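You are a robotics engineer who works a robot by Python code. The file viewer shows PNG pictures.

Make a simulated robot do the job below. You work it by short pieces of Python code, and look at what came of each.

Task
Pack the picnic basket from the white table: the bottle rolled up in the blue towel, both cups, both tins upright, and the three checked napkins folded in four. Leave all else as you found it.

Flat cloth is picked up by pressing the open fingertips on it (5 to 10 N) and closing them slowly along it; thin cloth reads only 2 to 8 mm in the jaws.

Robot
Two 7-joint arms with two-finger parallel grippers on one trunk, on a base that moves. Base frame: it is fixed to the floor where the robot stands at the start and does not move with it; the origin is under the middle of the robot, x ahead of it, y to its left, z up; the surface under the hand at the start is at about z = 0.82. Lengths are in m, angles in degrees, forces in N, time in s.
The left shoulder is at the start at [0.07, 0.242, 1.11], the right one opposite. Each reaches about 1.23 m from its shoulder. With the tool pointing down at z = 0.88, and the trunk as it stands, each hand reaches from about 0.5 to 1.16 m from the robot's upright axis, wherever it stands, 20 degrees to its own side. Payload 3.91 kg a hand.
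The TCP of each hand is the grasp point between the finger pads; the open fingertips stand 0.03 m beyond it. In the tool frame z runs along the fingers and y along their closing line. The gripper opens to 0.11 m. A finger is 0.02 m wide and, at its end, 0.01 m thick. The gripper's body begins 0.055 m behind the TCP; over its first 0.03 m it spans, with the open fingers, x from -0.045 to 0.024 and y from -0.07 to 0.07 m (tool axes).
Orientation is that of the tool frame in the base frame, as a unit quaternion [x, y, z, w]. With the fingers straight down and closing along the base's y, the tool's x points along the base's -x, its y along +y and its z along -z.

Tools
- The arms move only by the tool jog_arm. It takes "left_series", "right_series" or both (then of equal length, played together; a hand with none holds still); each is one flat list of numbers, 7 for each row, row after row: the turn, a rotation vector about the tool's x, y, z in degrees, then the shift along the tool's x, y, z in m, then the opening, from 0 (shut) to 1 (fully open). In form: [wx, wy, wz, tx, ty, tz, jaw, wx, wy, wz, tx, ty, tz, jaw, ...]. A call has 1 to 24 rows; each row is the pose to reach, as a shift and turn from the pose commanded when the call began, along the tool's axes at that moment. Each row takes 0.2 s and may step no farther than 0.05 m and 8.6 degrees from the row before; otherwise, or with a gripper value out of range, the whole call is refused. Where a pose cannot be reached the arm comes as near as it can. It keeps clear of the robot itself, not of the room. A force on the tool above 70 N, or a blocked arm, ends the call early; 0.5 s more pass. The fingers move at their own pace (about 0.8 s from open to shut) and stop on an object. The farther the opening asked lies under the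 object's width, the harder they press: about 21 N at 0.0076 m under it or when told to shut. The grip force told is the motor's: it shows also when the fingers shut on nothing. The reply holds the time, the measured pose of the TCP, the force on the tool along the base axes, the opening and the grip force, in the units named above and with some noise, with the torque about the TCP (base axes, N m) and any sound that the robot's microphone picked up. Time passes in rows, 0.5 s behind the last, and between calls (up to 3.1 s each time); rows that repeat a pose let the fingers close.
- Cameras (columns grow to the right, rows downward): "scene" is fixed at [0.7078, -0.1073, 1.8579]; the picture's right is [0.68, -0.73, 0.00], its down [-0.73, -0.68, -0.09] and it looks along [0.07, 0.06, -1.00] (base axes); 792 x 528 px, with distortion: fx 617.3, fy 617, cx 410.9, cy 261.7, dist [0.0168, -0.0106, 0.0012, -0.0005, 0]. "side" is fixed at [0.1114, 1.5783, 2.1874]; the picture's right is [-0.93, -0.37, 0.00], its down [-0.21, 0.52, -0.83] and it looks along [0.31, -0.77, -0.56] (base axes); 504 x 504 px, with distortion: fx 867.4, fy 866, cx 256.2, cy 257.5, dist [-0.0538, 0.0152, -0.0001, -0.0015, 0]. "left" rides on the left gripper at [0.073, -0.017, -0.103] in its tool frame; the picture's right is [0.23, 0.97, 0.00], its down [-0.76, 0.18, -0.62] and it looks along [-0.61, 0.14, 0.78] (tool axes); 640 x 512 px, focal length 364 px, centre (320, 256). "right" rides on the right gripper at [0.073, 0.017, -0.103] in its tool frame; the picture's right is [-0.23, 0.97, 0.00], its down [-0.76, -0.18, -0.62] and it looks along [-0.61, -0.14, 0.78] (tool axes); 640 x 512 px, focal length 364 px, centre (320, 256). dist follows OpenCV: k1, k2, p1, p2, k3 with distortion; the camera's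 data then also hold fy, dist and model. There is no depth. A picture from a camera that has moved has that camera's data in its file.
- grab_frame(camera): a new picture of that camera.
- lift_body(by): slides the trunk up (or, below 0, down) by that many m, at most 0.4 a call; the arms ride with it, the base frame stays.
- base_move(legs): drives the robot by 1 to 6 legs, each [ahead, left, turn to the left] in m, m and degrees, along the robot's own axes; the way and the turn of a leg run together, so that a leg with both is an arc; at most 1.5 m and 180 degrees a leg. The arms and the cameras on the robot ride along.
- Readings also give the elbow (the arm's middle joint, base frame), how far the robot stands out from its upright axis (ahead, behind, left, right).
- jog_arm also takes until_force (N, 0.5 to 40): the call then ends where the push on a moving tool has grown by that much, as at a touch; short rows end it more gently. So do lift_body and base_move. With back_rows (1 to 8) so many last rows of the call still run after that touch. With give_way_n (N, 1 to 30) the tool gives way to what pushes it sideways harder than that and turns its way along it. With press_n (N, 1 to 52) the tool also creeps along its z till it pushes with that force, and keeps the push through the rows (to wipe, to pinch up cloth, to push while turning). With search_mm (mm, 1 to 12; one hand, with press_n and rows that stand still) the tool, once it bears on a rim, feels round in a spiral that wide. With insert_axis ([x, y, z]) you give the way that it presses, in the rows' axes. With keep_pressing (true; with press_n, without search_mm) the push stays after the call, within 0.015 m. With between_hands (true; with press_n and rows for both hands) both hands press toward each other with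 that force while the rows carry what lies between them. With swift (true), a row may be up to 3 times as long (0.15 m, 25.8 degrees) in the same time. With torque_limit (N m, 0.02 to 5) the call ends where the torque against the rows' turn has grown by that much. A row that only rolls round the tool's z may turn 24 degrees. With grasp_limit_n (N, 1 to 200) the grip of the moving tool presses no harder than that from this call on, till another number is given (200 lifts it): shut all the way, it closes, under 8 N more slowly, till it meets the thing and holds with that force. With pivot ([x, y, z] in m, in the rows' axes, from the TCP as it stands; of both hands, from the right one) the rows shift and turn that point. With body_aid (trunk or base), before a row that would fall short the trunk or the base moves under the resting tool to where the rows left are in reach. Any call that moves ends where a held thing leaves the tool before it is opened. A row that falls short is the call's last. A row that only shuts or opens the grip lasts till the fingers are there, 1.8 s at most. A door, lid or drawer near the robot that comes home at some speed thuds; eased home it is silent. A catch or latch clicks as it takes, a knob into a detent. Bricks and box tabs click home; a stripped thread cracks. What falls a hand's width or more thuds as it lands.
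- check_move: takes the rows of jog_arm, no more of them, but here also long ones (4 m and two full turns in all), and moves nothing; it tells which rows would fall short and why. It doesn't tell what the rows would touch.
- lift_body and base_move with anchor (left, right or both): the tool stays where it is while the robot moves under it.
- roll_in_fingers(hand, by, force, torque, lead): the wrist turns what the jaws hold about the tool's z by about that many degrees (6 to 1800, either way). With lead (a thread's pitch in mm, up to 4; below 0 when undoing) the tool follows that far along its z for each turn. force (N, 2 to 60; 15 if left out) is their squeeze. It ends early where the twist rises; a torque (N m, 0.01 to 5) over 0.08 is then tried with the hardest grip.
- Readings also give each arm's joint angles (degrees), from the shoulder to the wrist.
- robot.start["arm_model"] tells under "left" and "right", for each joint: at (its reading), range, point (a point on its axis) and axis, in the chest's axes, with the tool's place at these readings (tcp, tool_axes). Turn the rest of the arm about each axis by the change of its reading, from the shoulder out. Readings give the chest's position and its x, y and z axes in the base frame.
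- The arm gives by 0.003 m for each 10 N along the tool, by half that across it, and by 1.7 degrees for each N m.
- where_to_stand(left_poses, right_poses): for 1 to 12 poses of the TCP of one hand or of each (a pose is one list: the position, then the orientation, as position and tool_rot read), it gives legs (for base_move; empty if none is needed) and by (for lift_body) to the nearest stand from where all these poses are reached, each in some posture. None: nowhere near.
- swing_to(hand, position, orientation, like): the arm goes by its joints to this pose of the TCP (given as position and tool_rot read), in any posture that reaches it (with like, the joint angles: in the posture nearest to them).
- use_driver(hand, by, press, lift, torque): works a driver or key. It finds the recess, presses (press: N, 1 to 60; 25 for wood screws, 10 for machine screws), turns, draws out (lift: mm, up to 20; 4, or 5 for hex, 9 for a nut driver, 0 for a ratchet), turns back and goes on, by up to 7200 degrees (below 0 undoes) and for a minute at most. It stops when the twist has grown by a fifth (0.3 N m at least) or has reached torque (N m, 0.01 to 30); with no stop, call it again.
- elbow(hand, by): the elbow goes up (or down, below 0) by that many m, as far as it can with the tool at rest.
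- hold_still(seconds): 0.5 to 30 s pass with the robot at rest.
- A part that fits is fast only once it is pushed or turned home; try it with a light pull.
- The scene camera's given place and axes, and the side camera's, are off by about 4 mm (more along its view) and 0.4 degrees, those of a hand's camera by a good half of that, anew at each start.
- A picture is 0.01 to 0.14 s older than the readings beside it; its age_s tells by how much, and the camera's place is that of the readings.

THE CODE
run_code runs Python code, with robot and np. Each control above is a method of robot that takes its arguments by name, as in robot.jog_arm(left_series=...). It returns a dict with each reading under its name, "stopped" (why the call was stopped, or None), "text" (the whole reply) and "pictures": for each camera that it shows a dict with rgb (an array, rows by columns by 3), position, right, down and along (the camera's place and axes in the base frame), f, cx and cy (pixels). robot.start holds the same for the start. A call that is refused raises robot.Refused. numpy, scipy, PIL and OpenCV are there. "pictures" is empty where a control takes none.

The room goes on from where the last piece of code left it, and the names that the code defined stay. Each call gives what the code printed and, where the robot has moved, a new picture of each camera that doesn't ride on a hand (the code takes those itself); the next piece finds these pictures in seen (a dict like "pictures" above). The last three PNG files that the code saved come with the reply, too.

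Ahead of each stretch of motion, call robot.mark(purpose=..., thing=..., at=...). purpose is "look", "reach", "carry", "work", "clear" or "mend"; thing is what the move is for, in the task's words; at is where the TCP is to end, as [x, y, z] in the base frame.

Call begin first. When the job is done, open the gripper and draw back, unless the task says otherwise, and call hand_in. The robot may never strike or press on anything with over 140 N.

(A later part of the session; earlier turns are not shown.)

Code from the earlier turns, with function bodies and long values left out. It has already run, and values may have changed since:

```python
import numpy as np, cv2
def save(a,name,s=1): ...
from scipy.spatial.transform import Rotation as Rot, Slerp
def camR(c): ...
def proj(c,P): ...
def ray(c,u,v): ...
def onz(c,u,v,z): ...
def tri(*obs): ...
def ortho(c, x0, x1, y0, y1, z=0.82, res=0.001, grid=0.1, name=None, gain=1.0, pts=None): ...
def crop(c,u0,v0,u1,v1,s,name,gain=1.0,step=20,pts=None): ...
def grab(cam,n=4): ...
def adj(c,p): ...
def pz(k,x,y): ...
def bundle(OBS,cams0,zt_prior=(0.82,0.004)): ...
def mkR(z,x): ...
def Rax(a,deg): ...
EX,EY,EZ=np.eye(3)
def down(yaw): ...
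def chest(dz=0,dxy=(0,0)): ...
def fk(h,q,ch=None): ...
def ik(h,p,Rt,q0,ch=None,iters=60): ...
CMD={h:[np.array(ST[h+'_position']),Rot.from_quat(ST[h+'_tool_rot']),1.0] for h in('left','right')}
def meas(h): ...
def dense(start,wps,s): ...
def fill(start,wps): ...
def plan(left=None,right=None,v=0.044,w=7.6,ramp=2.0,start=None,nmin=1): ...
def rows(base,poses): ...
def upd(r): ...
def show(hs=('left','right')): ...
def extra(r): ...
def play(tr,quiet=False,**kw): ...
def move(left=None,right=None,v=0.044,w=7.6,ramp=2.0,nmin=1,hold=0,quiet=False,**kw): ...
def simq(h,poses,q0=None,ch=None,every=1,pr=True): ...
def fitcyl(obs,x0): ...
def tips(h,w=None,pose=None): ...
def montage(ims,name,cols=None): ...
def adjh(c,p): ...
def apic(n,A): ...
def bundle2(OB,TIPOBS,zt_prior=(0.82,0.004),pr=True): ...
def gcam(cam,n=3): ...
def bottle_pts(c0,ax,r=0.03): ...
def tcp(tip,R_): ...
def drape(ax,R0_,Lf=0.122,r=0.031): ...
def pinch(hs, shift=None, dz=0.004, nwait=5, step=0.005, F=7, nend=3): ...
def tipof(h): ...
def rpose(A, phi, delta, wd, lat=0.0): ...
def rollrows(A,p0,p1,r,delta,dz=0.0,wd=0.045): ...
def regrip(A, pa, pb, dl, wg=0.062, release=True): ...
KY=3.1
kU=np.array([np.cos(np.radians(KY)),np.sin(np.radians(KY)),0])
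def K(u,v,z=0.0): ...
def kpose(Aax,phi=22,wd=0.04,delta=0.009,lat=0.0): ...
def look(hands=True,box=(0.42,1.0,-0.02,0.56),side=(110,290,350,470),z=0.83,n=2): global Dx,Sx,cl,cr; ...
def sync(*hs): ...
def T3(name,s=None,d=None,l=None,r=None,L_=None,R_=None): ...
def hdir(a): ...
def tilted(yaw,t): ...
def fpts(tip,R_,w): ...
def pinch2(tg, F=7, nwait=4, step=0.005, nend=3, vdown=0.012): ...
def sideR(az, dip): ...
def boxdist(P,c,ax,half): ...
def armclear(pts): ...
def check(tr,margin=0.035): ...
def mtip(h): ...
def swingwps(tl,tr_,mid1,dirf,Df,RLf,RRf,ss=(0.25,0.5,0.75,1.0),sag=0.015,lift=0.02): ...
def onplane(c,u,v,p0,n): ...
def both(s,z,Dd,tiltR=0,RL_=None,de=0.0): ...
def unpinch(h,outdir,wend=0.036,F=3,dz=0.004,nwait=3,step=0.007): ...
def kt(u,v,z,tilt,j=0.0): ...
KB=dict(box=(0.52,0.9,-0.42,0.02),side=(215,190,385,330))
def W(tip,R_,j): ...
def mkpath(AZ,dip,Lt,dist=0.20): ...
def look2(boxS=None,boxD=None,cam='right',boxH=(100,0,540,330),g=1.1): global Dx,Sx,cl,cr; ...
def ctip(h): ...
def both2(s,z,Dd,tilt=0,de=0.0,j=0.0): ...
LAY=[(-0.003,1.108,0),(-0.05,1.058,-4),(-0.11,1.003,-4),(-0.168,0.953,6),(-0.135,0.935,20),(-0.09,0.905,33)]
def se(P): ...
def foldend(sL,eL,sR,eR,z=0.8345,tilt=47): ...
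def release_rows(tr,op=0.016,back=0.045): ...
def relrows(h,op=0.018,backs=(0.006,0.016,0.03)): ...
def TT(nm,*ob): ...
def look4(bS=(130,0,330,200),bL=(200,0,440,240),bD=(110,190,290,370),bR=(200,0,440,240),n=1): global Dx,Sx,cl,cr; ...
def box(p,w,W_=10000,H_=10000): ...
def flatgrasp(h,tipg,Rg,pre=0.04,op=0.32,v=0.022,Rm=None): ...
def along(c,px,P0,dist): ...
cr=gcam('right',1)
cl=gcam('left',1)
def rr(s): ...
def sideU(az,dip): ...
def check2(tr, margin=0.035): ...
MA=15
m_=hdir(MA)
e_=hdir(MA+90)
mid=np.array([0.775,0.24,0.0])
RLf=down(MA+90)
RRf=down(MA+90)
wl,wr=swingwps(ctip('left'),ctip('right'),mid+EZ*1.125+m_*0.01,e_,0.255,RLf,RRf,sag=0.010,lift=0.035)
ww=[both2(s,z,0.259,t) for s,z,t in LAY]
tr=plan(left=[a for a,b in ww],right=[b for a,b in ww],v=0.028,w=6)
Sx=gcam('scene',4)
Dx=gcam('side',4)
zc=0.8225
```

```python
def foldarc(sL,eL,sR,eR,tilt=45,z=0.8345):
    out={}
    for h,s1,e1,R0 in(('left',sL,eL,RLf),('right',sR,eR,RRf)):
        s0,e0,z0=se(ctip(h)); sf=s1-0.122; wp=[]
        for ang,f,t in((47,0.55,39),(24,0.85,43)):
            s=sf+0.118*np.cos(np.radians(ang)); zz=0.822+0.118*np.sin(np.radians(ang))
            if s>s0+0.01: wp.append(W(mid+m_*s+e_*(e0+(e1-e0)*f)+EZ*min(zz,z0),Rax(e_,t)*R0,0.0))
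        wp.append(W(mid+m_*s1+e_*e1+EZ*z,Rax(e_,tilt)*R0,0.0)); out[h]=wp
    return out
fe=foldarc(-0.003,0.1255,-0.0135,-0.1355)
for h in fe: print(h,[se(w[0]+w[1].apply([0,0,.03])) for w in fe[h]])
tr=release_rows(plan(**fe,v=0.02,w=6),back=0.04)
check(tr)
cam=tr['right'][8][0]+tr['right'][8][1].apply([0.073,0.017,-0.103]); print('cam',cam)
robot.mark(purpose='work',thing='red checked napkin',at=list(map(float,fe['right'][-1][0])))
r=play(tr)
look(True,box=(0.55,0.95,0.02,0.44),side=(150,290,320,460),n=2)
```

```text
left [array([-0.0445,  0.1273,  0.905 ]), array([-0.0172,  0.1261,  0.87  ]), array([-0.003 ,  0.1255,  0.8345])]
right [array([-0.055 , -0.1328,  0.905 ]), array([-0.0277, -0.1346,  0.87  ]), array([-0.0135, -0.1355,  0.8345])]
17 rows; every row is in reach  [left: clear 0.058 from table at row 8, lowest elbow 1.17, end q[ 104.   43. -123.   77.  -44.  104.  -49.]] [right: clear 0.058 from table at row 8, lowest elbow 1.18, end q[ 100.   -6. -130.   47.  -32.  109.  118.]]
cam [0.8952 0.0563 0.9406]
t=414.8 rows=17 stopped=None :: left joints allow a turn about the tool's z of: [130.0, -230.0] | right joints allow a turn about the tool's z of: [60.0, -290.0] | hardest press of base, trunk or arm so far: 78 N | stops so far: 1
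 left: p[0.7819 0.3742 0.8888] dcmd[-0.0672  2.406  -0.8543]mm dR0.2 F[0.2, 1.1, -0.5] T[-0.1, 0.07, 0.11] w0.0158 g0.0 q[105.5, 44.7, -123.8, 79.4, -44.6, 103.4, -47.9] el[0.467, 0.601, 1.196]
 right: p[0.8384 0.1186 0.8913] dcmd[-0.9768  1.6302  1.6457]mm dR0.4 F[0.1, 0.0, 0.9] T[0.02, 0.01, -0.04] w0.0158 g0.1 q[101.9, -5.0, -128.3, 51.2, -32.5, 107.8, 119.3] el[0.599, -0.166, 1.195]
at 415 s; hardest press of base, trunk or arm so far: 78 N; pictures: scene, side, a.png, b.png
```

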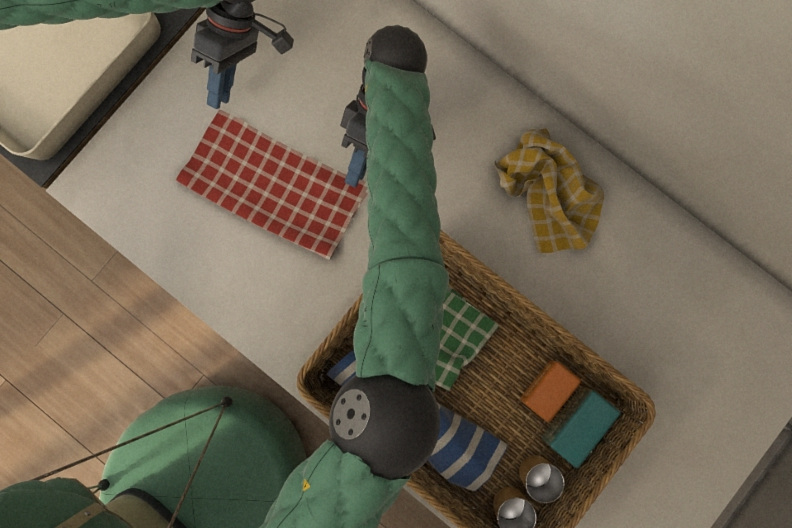

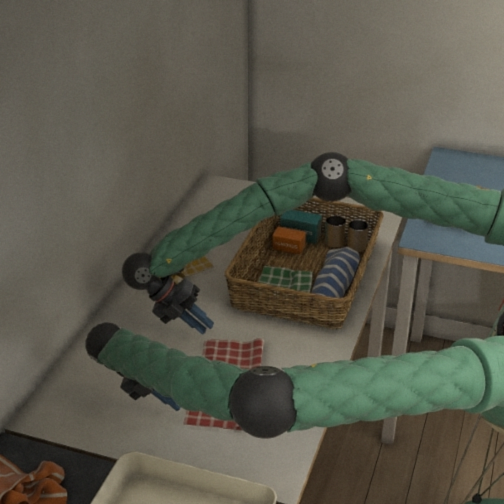

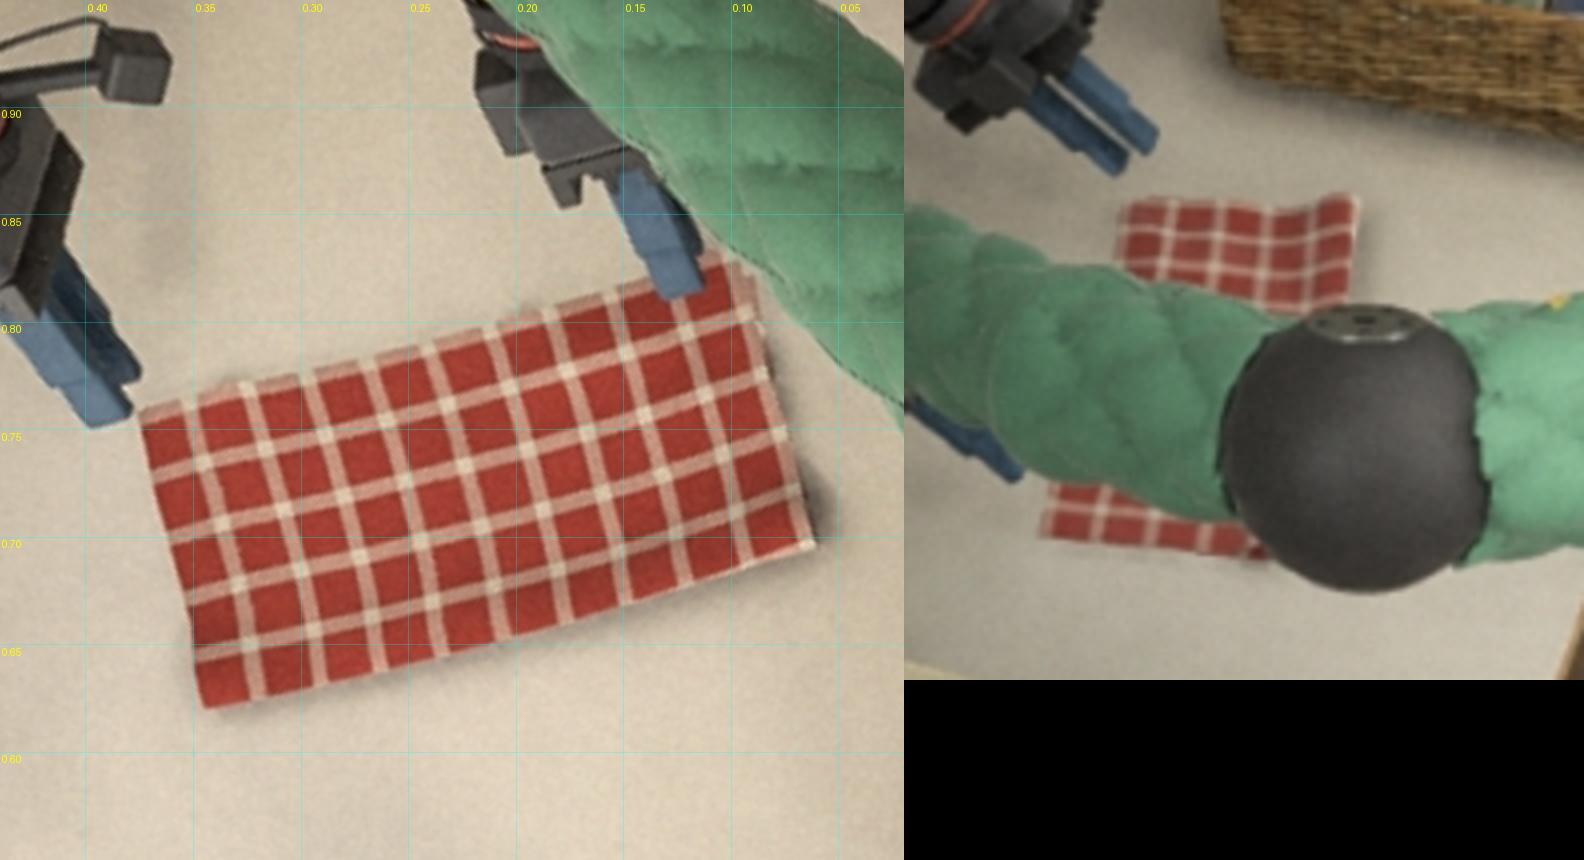

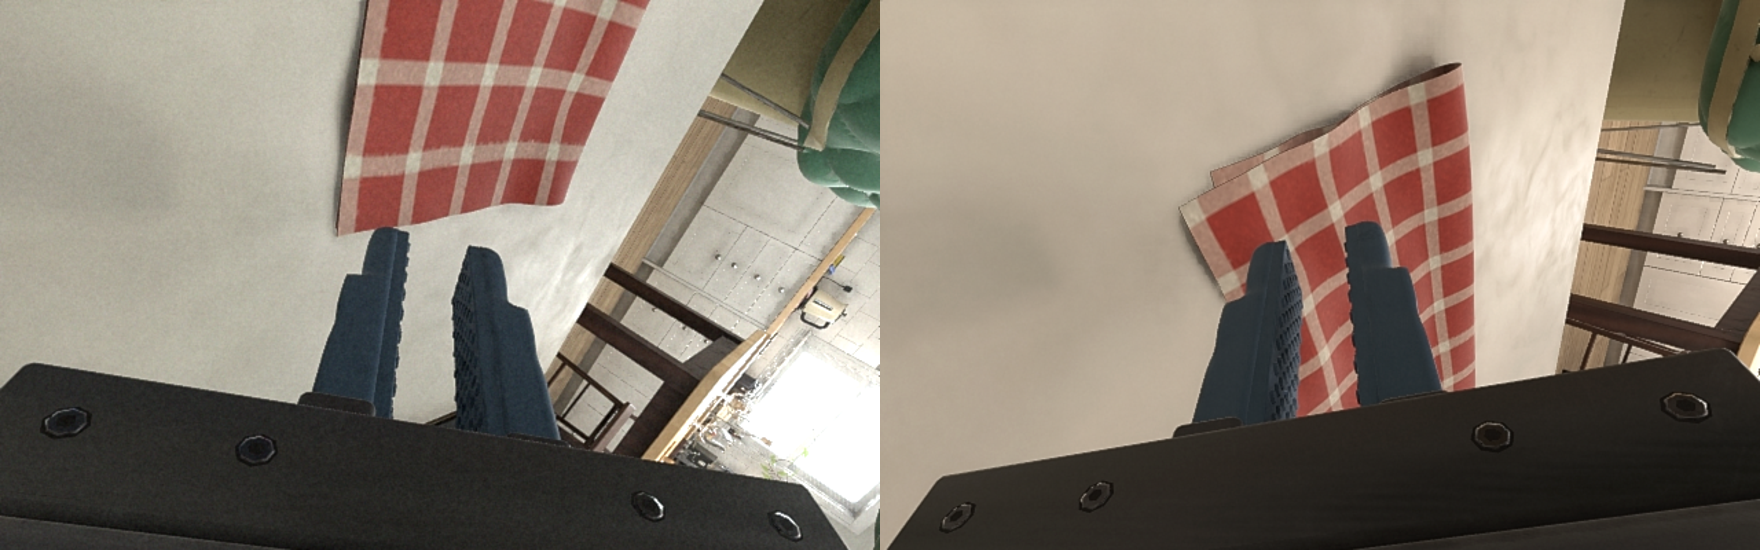

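```python
Sx=gcam('scene',6); Dx=gcam('side',6)
crop(Sx,480,115,620,265,8,None,1.5,step=10).save('a.png')
crop(Dx,125,230,225,300,12,None,1.7,step=10).save('b.png')
SY=Sx
```

```text
at 415 s; hardest press of base, trunk or arm so far: 78 N; pictures: a.png, b.png
```

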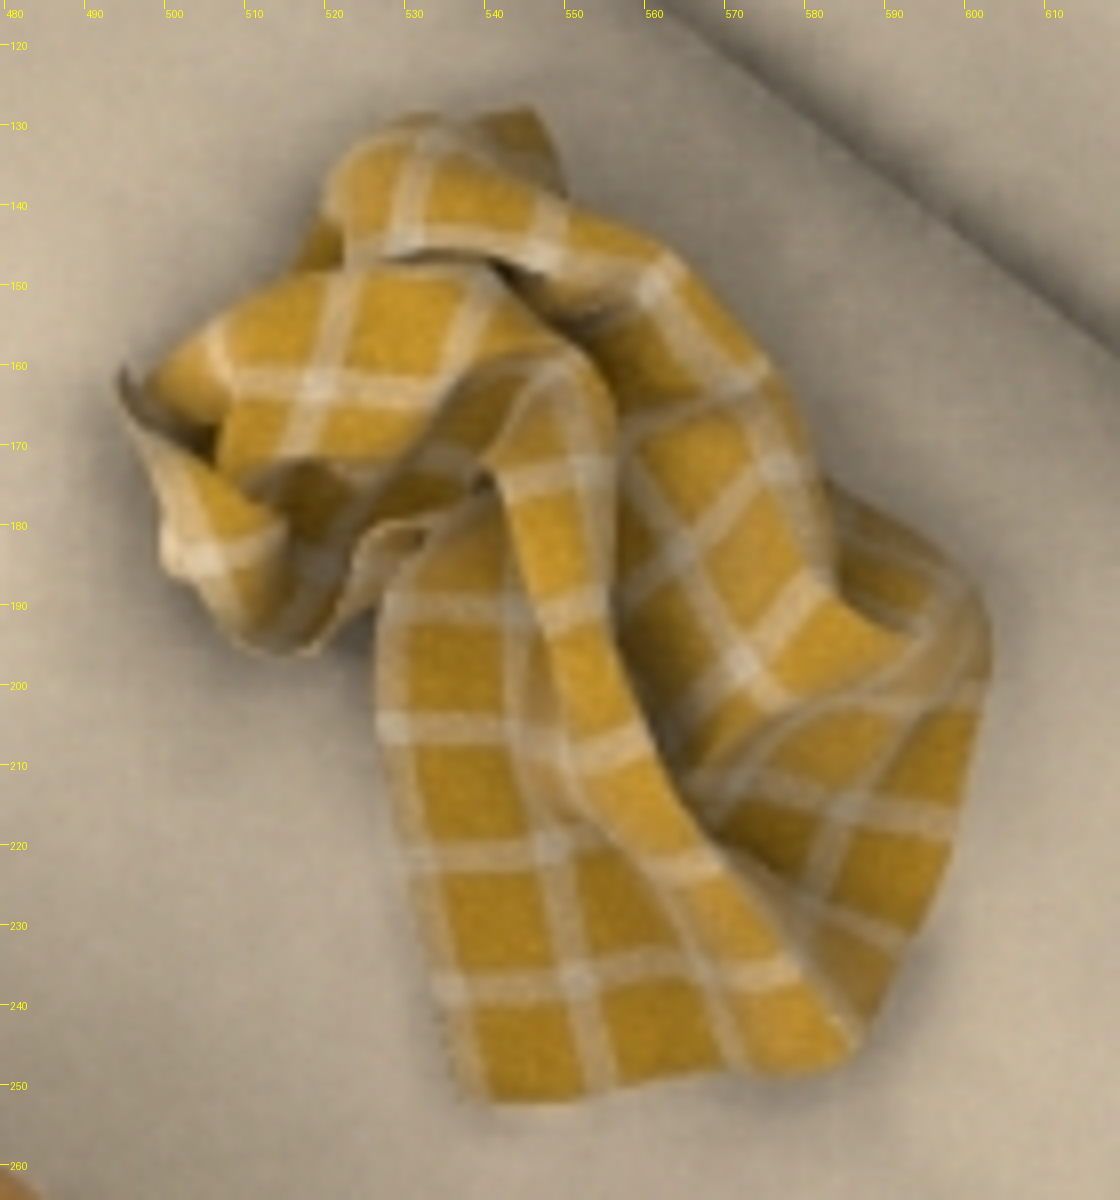

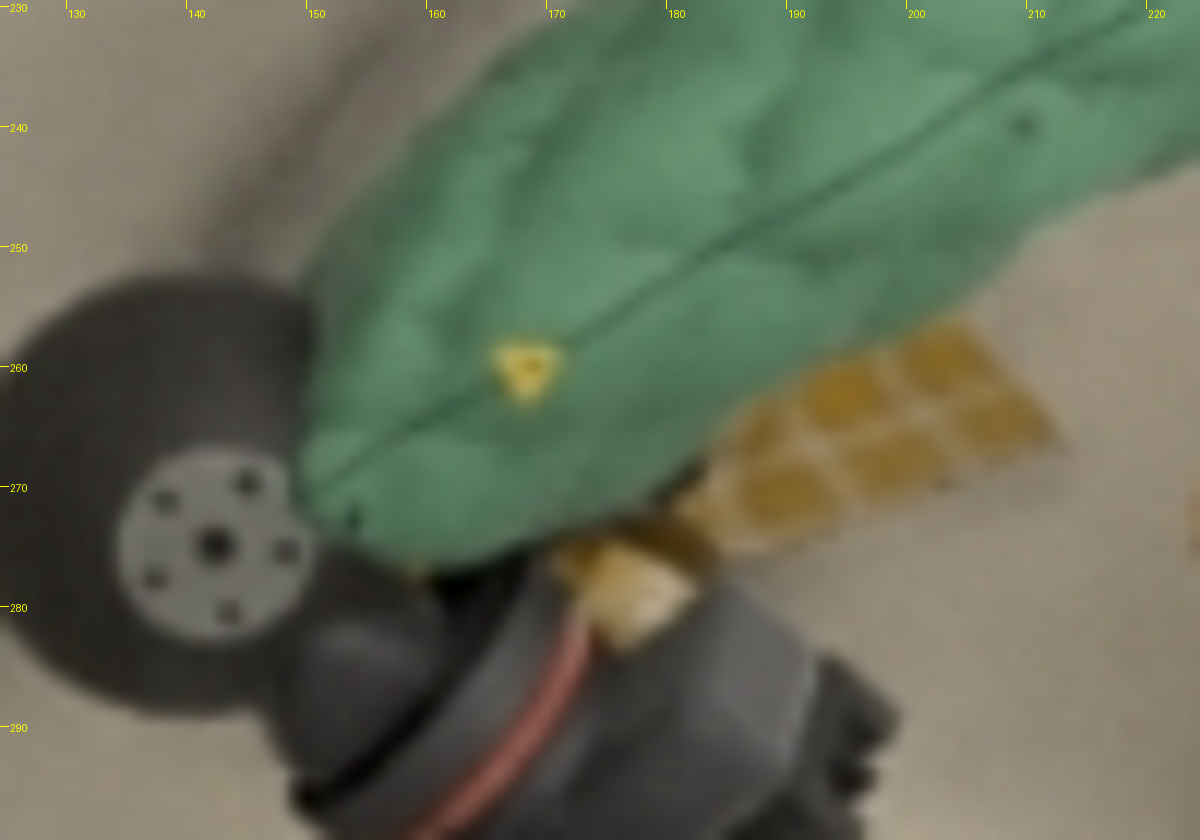

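```python
ctr=mid+m_*(-0.056)+e_*0.001+EZ*0.826
Rc=down(MA+180); sR=Slerp([0,1],Rot.concatenate([CMD['right'][1],Rc])); t0=ctip('right')
wr=[W(t0+(ctr-t0)*np.array([.35,.35,0])+EZ*0.028,sR(0.4),0.3),W(t0+(ctr-t0)*np.array([.8,.8,0])+EZ*0.014,sR(0.85),0.41),W(ctr+EZ*0.022,Rc,0.41)]
RA=down(40); sL=Slerp([0,1],Rot.concatenate([CMD['left'][1],RA])); t0=ctip('left'); t1=np.array([0.93,0.40,0.985])
wl=[W(t0+(t1-t0)*np.array([.5,.6,.45]),sL(0.4),0.25),W(t0+(t1-t0)*np.array([.88,.9,.85]),sL(0.85),0.3),W(t1,RA,0.3)]
tr=plan(left=wl,right=wr)
check(tr)
robot.mark(purpose='reach',thing='red checked napkin',at=list(map(float,tcp(ctr,Rc))))
r=play(tr)
robot.mark(purpose='work',thing='red checked napkin',at=list(map(float,tcp(ctr,Rc))))
r=pinch2({'right':(ctr,np.zeros(3))},F=8,vdown=0.02,nwait=5)
look(True,box=(0.55,0.95,0.02,0.44),side=(150,290,320,460),n=2)
```

```text
15 rows; every row is in reach  [left: clear 0.090 from tray at row 0, lowest elbow 1.19, end q[ 110.   43. -113.   74.  -74.   86. -113.]] [right: clear 0.096 from table at row 0, lowest elbow 1.18, end q[ 108.    2. -116.   88.  -70.   66.   63.]]
t=418.3 rows=15 stopped=None :: left joints allow a turn about the tool's z of: [60.0, -290.0] | right joints allow a turn about the tool's z of: [130.0, -230.0] | hardest press of base, trunk or arm so far: 78 N | stops so far: 1
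 left: p[0.93   0.4013 1.014 ] dcmd[ 0.   1.3 -1. ]mm dR0.5 F[0.3, 0.7, -1.0] T[-0.08, 0.05, 0.02] w0.0318 g0.1 q[111.0, 44.4, -113.2, 75.8, -74.6, 85.6, -112.2] el[0.458, 0.596, 1.241]
 right: p[0.72   0.2278 0.8797] dcmd[-0.6493  1.3279  1.7   ]mm dR0.3 F[-0.6, -0.2, 0.2] T[0.03, -0.08, 0.0] w0.0433 g0.1 q[109.2, 1.6, -116.1, 89.8, -69.8, 65.5, 64.4] el[0.587, -0.224, 1.27]
t=428.4 rows=15 stopped=None :: right joints allow a turn about the tool's z of: [130.0, -230.0] | hardest press of base, trunk or arm so far: 78 N | stops so far: 1
 right: p[0.7196 0.2284 0.8515] dcmd[0. 0. 0.]mm dR0.0 F[0.8, 0.4, 6.2] T[0.02, -0.05, -0.01] w0.0049 g3.9 q[107.3, 1.0, -117.1, 89.3, -71.3, 64.3, 64.7] el[0.592, -0.219, 1.252]
at 428 s; hardest press of base, trunk or arm so far: 78 N; pictures: scene, side, a.png, b.png
```

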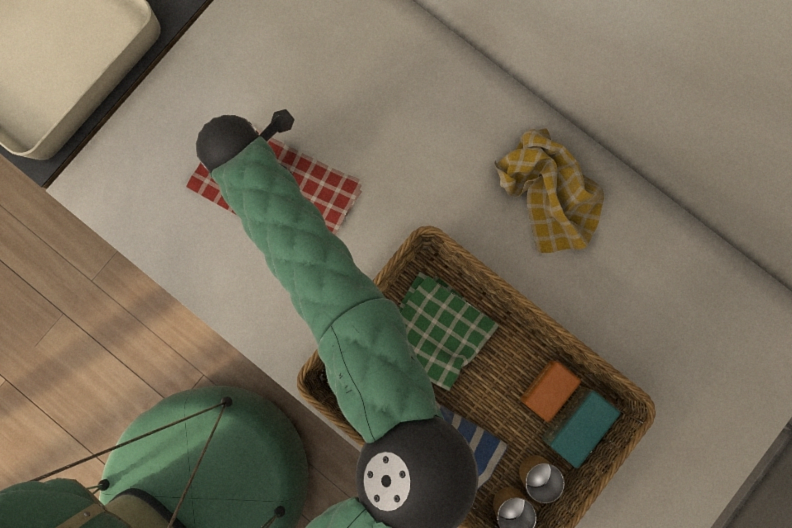

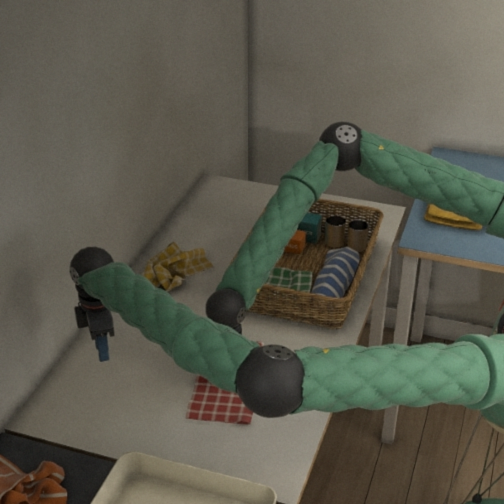

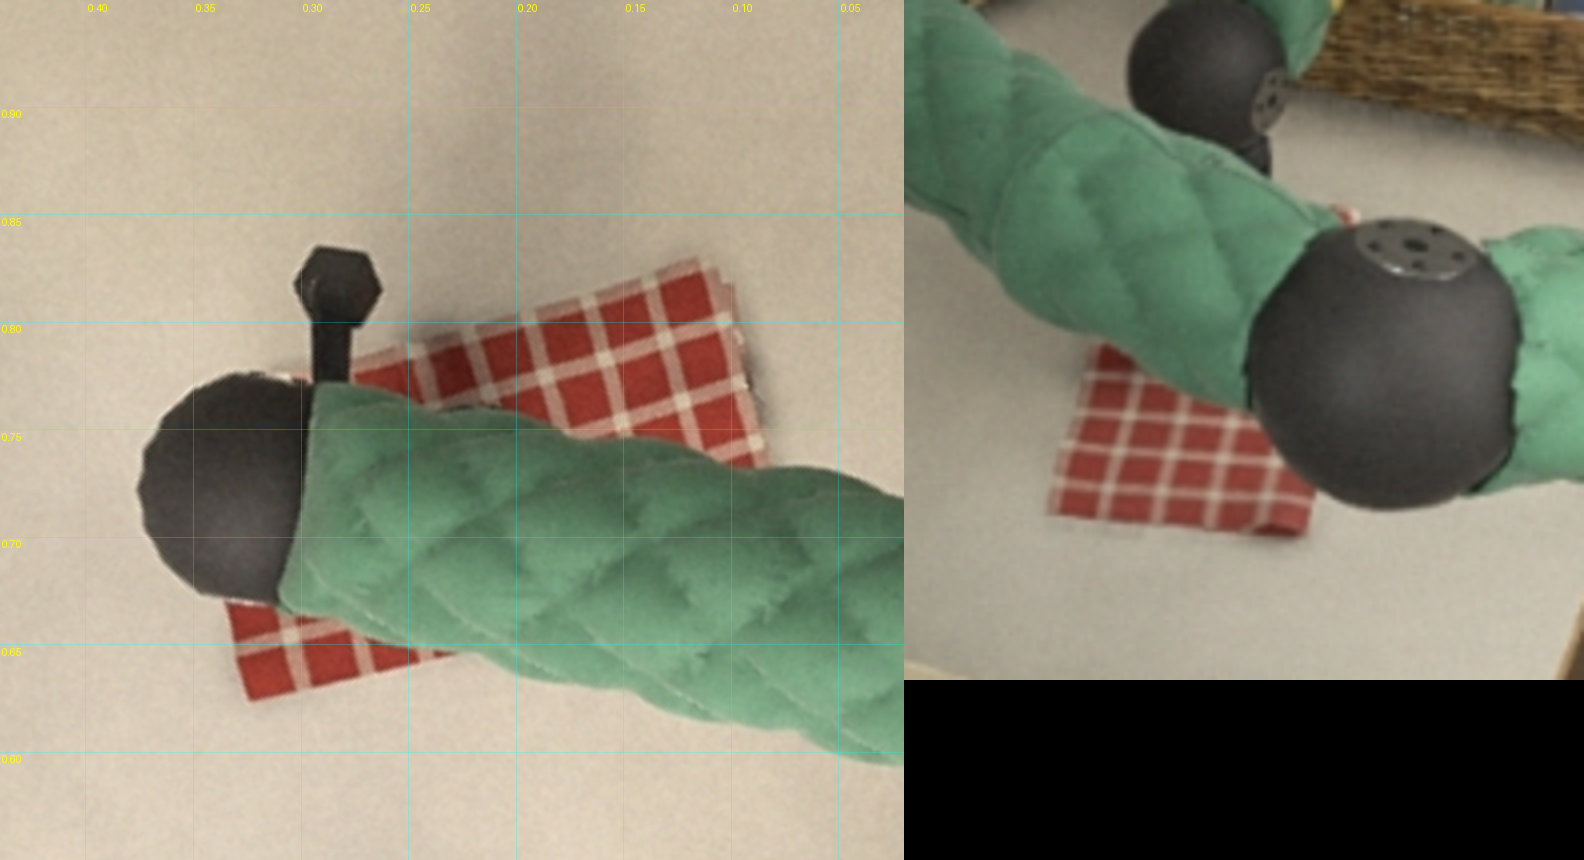

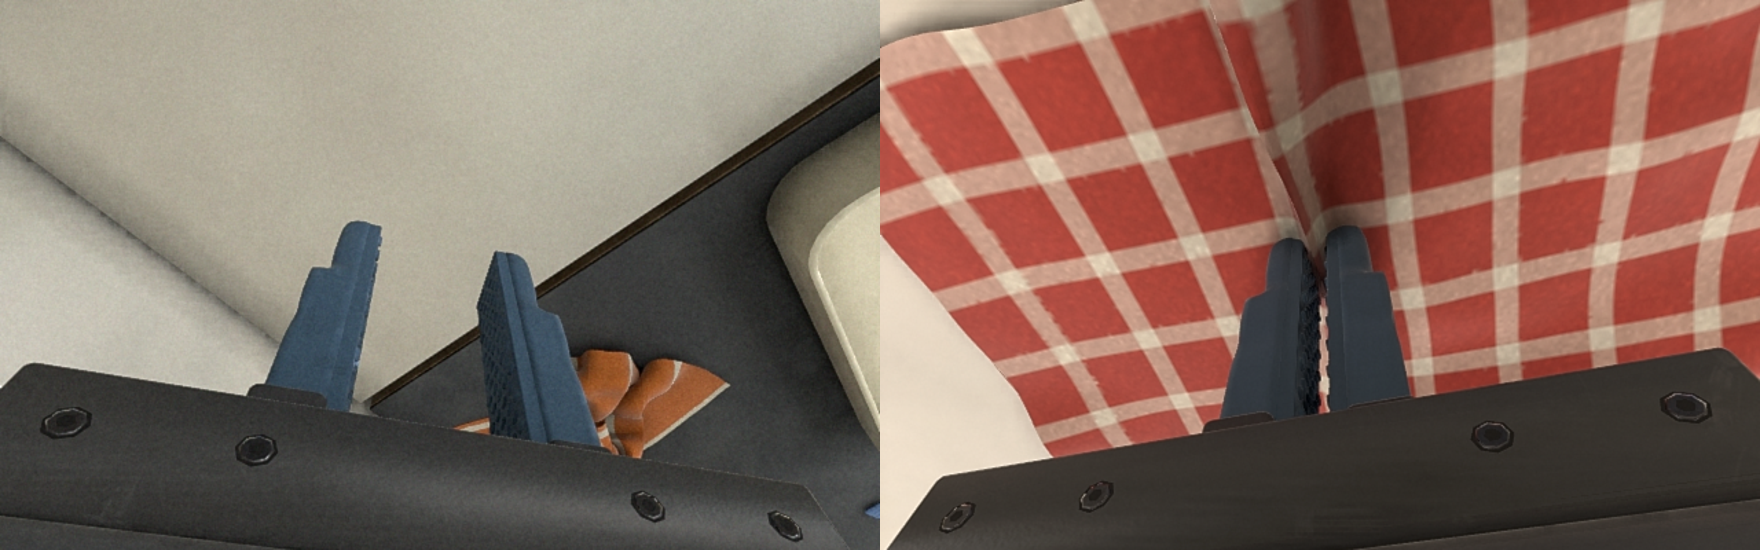

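```python
CMD['right'][1]=Rc
t0=ctip('right')
tr=plan(right=[W(t0+EZ*0.065,Rc,0.0)],v=0.016,ramp=1)
check(tr)
def kt2(u,v,z,tilt,j=0.0):
    R_=Rax(kU,tilt)*down(KY+180); return (tcp(K(u,v,z),R_),R_,j)
robot.mark(purpose='carry',thing='red checked napkin',at=list(map(float,kt2(0.045,0.05,0.024,29)[0])))
r=play(tr)
look(True,box=(0.55,0.95,0.02,0.44),side=(150,290,320,460),n=1)
```

```text
6 rows; every row is in reach  [right: clear 0.116 from table at row 0, lowest elbow 1.25, end q[ 110.    2. -114.   88.  -68.   68.   63.]]
t=430.0 rows=6 stopped=None :: right joints allow a turn about the tool's z of: [130.0, -230.0] | hardest press of base, trunk or arm so far: 78 N | stops so far: 1
 right: p[0.7199 0.2277 0.9137] dcmd[ 0.3 -0.7 -2.8]mm dR0.3 F[-0.3, 0.0, -0.6] T[-0.01, -0.04, -0.02] w0.0049 g4.2 q[110.5, 2.3, -114.0, 89.9, -68.5, 68.0, 63.8] el[0.583, -0.231, 1.2829]
at 430 s; hardest press of base, trunk or arm so far: 78 N; pictures: scene, side, a.png, b.png
```

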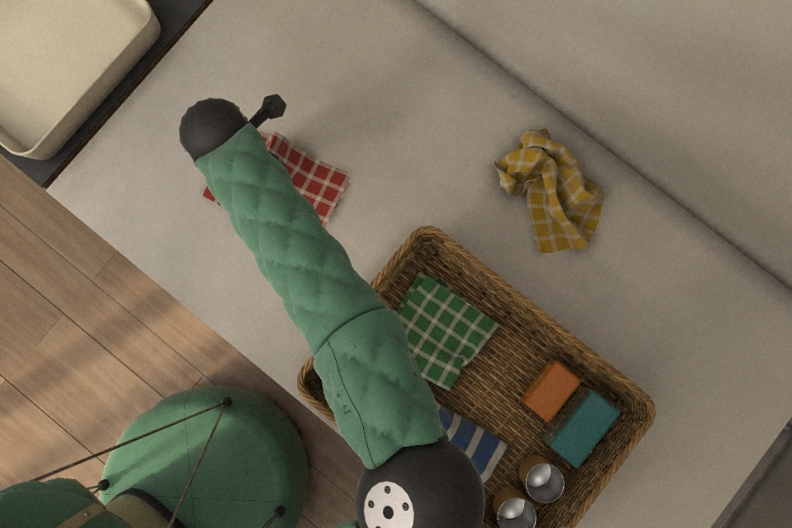

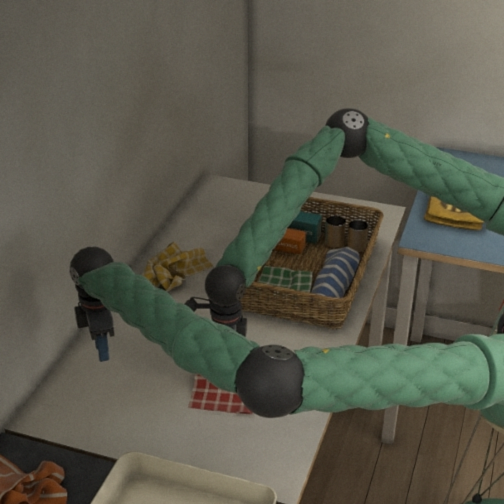

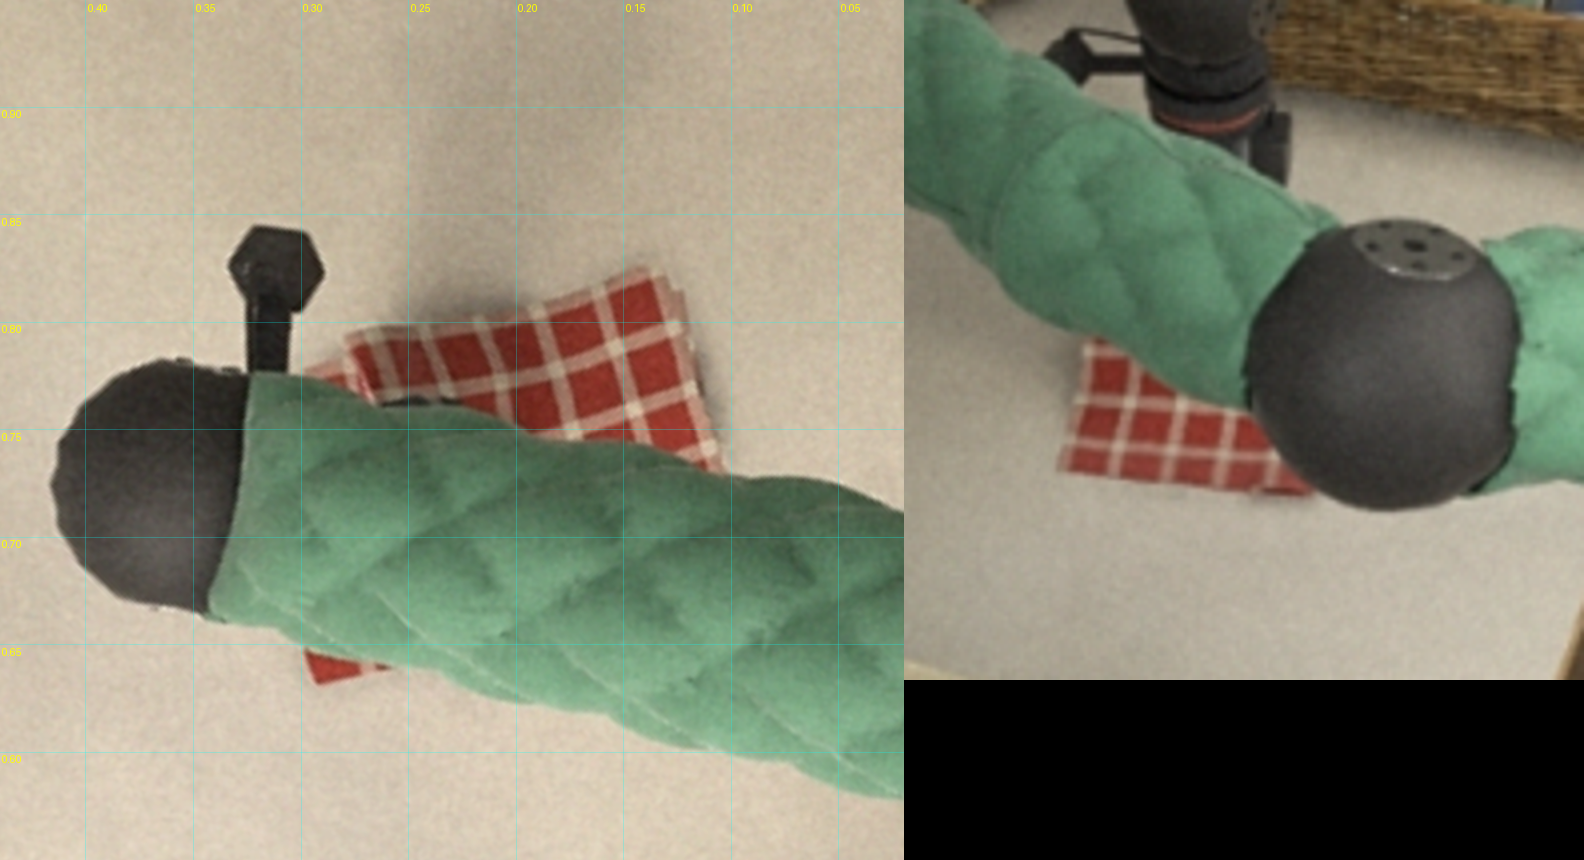

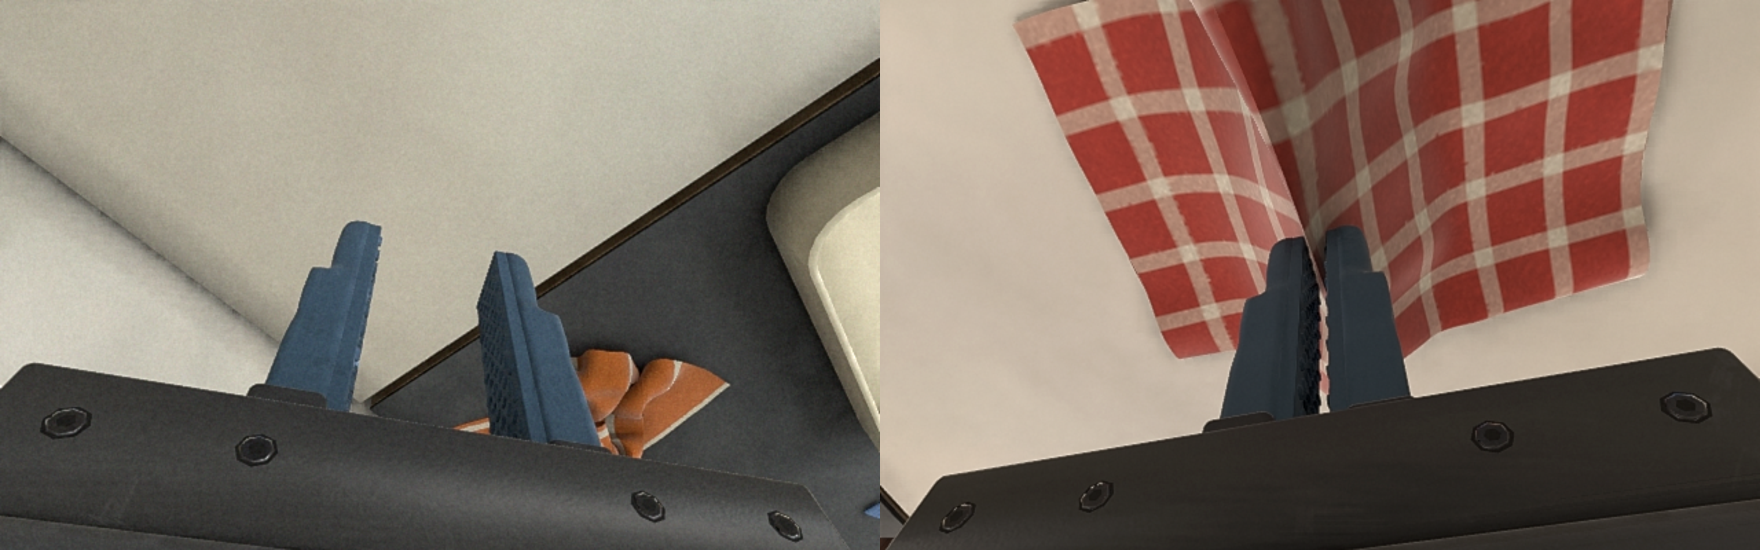

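```python
print(CMD)
for h in ('left','right'):
    print(h, mtip(h), ctip(h))
print(LAY)
print(KB)
```

```text
{'left': [array([0.93 , 0.4  , 1.015]), Rotation.from_matrix(array([[-0.766 , -0.6428,  0.    ],
                            [-0.6428,  0.766 ,  0.    ],
                            [-0.    , -0.    , -1.    ]])), 0.3], 'right': [array([0.7196, 0.2284, 0.9165]), Rotation.from_matrix(array([[ 0.9659,  0.2588, -0.    ],
                            [ 0.2588, -0.9659,  0.    ],
                            [ 0.    , -0.    , -1.    ]])), 0.0]}
left [0.93   0.4014 0.9842] [0.93  0.4   0.985]
right [0.72   0.2277 0.8837] [0.7196 0.2284 0.8865]
[(-0.003, 1.108, 0), (-0.05, 1.058, -4), (-0.11, 1.003, -4), (-0.168, 0.953, 6), (-0.135, 0.935, 20), (-0.09, 0.905, 33)]
{'box': (0.52, 0.9, -0.42, 0.02), 'side': (215, 190, 385, 330)}
at 430 s; hardest press of base, trunk or arm so far: 78 N; pictures: none, as the robot has not moved
```

```python
look(True)
```

```text
at 430 s; hardest press of base, trunk or arm so far: 78 N; pictures: a.png, b.png
```

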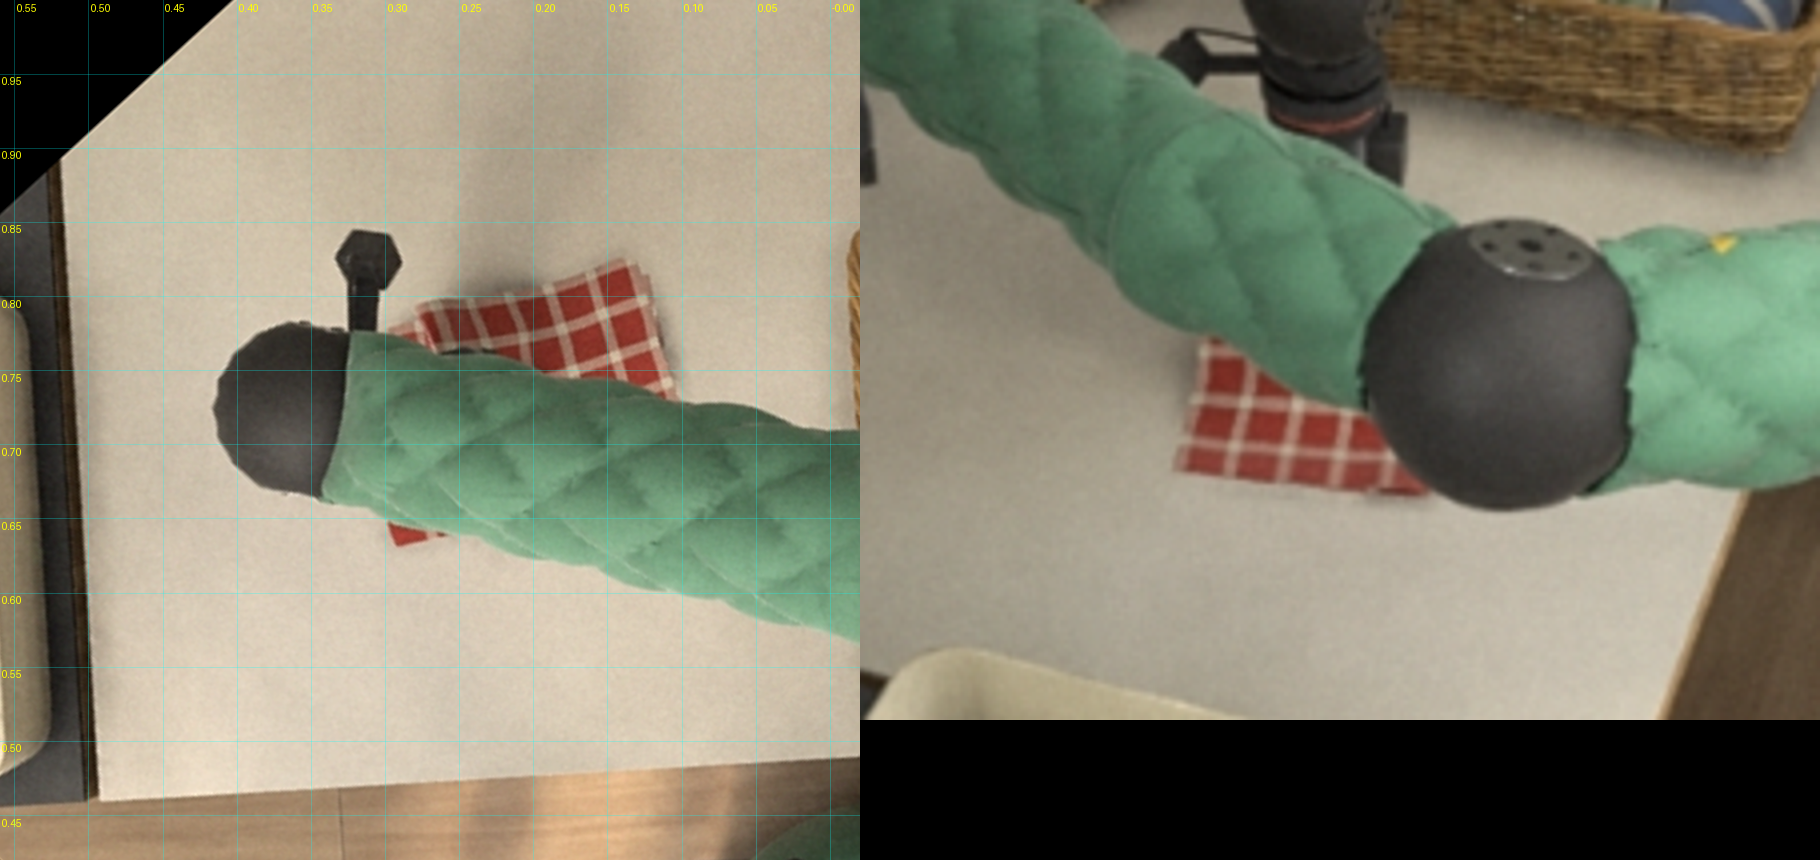

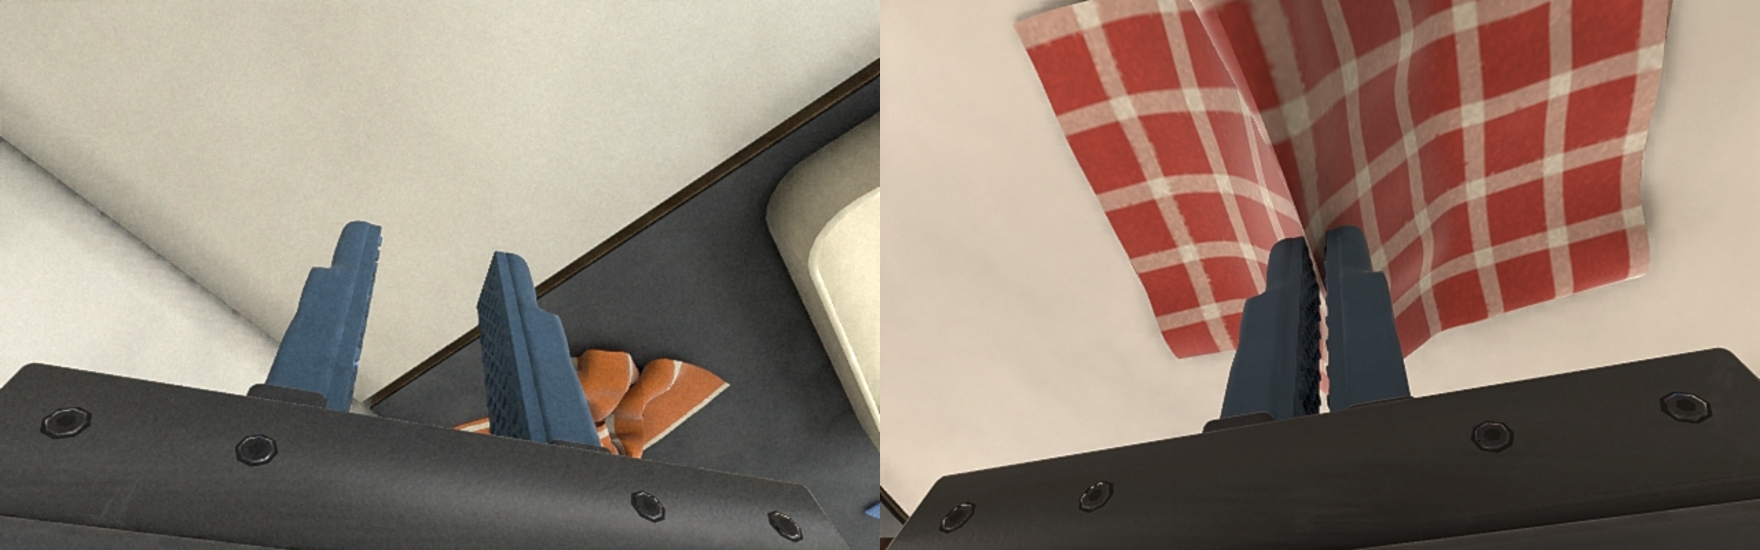

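```python
x,y,_=ctip('right'); Rc=CMD['right'][1]
robot.mark(purpose='carry',thing='red checked napkin',at=list(kt2(0.045,0.05,0.032,29)[0]))
tr=plan(right=[W((x,y,0.97),Rc,0),W((0.715,0.15,1.07),down(190),0),kt2(0.045,0.255,0.268,0),kt2(0.045,0.182,0.245,0),kt2(0.045,0.176,0.182,0)],v=0.034)
check(tr,0.025); play(tr)
look(True,**KB)
```

```text
18 rows; every row is in reach  [right: clear 0.158 from table at row 0, lowest elbow 1.28, end q[ 121.   33. -116.  106.  -67.   76.   61.]]
t=434.1 rows=18 stopped=None :: right joints allow a turn about the tool's z of: [130.0, -240.0] | hardest press of base, trunk or arm so far: 78 N | stops so far: 1
 right: p[ 0.7279 -0.079   1.0355] dcmd[-0.0163 -1.176  -4.5   ]mm dR0.5 F[-0.1, 0.0, -0.2] T[0.0, -0.01, -0.01] w0.0049 g3.9 q[121.8, 33.1, -116.2, 107.5, -67.3, 75.2, 62.1] el[0.479, -0.51, 1.342]
at 436 s; hardest press of base, trunk or arm so far: 78 N; pictures: scene, side, a.png, b.png
```

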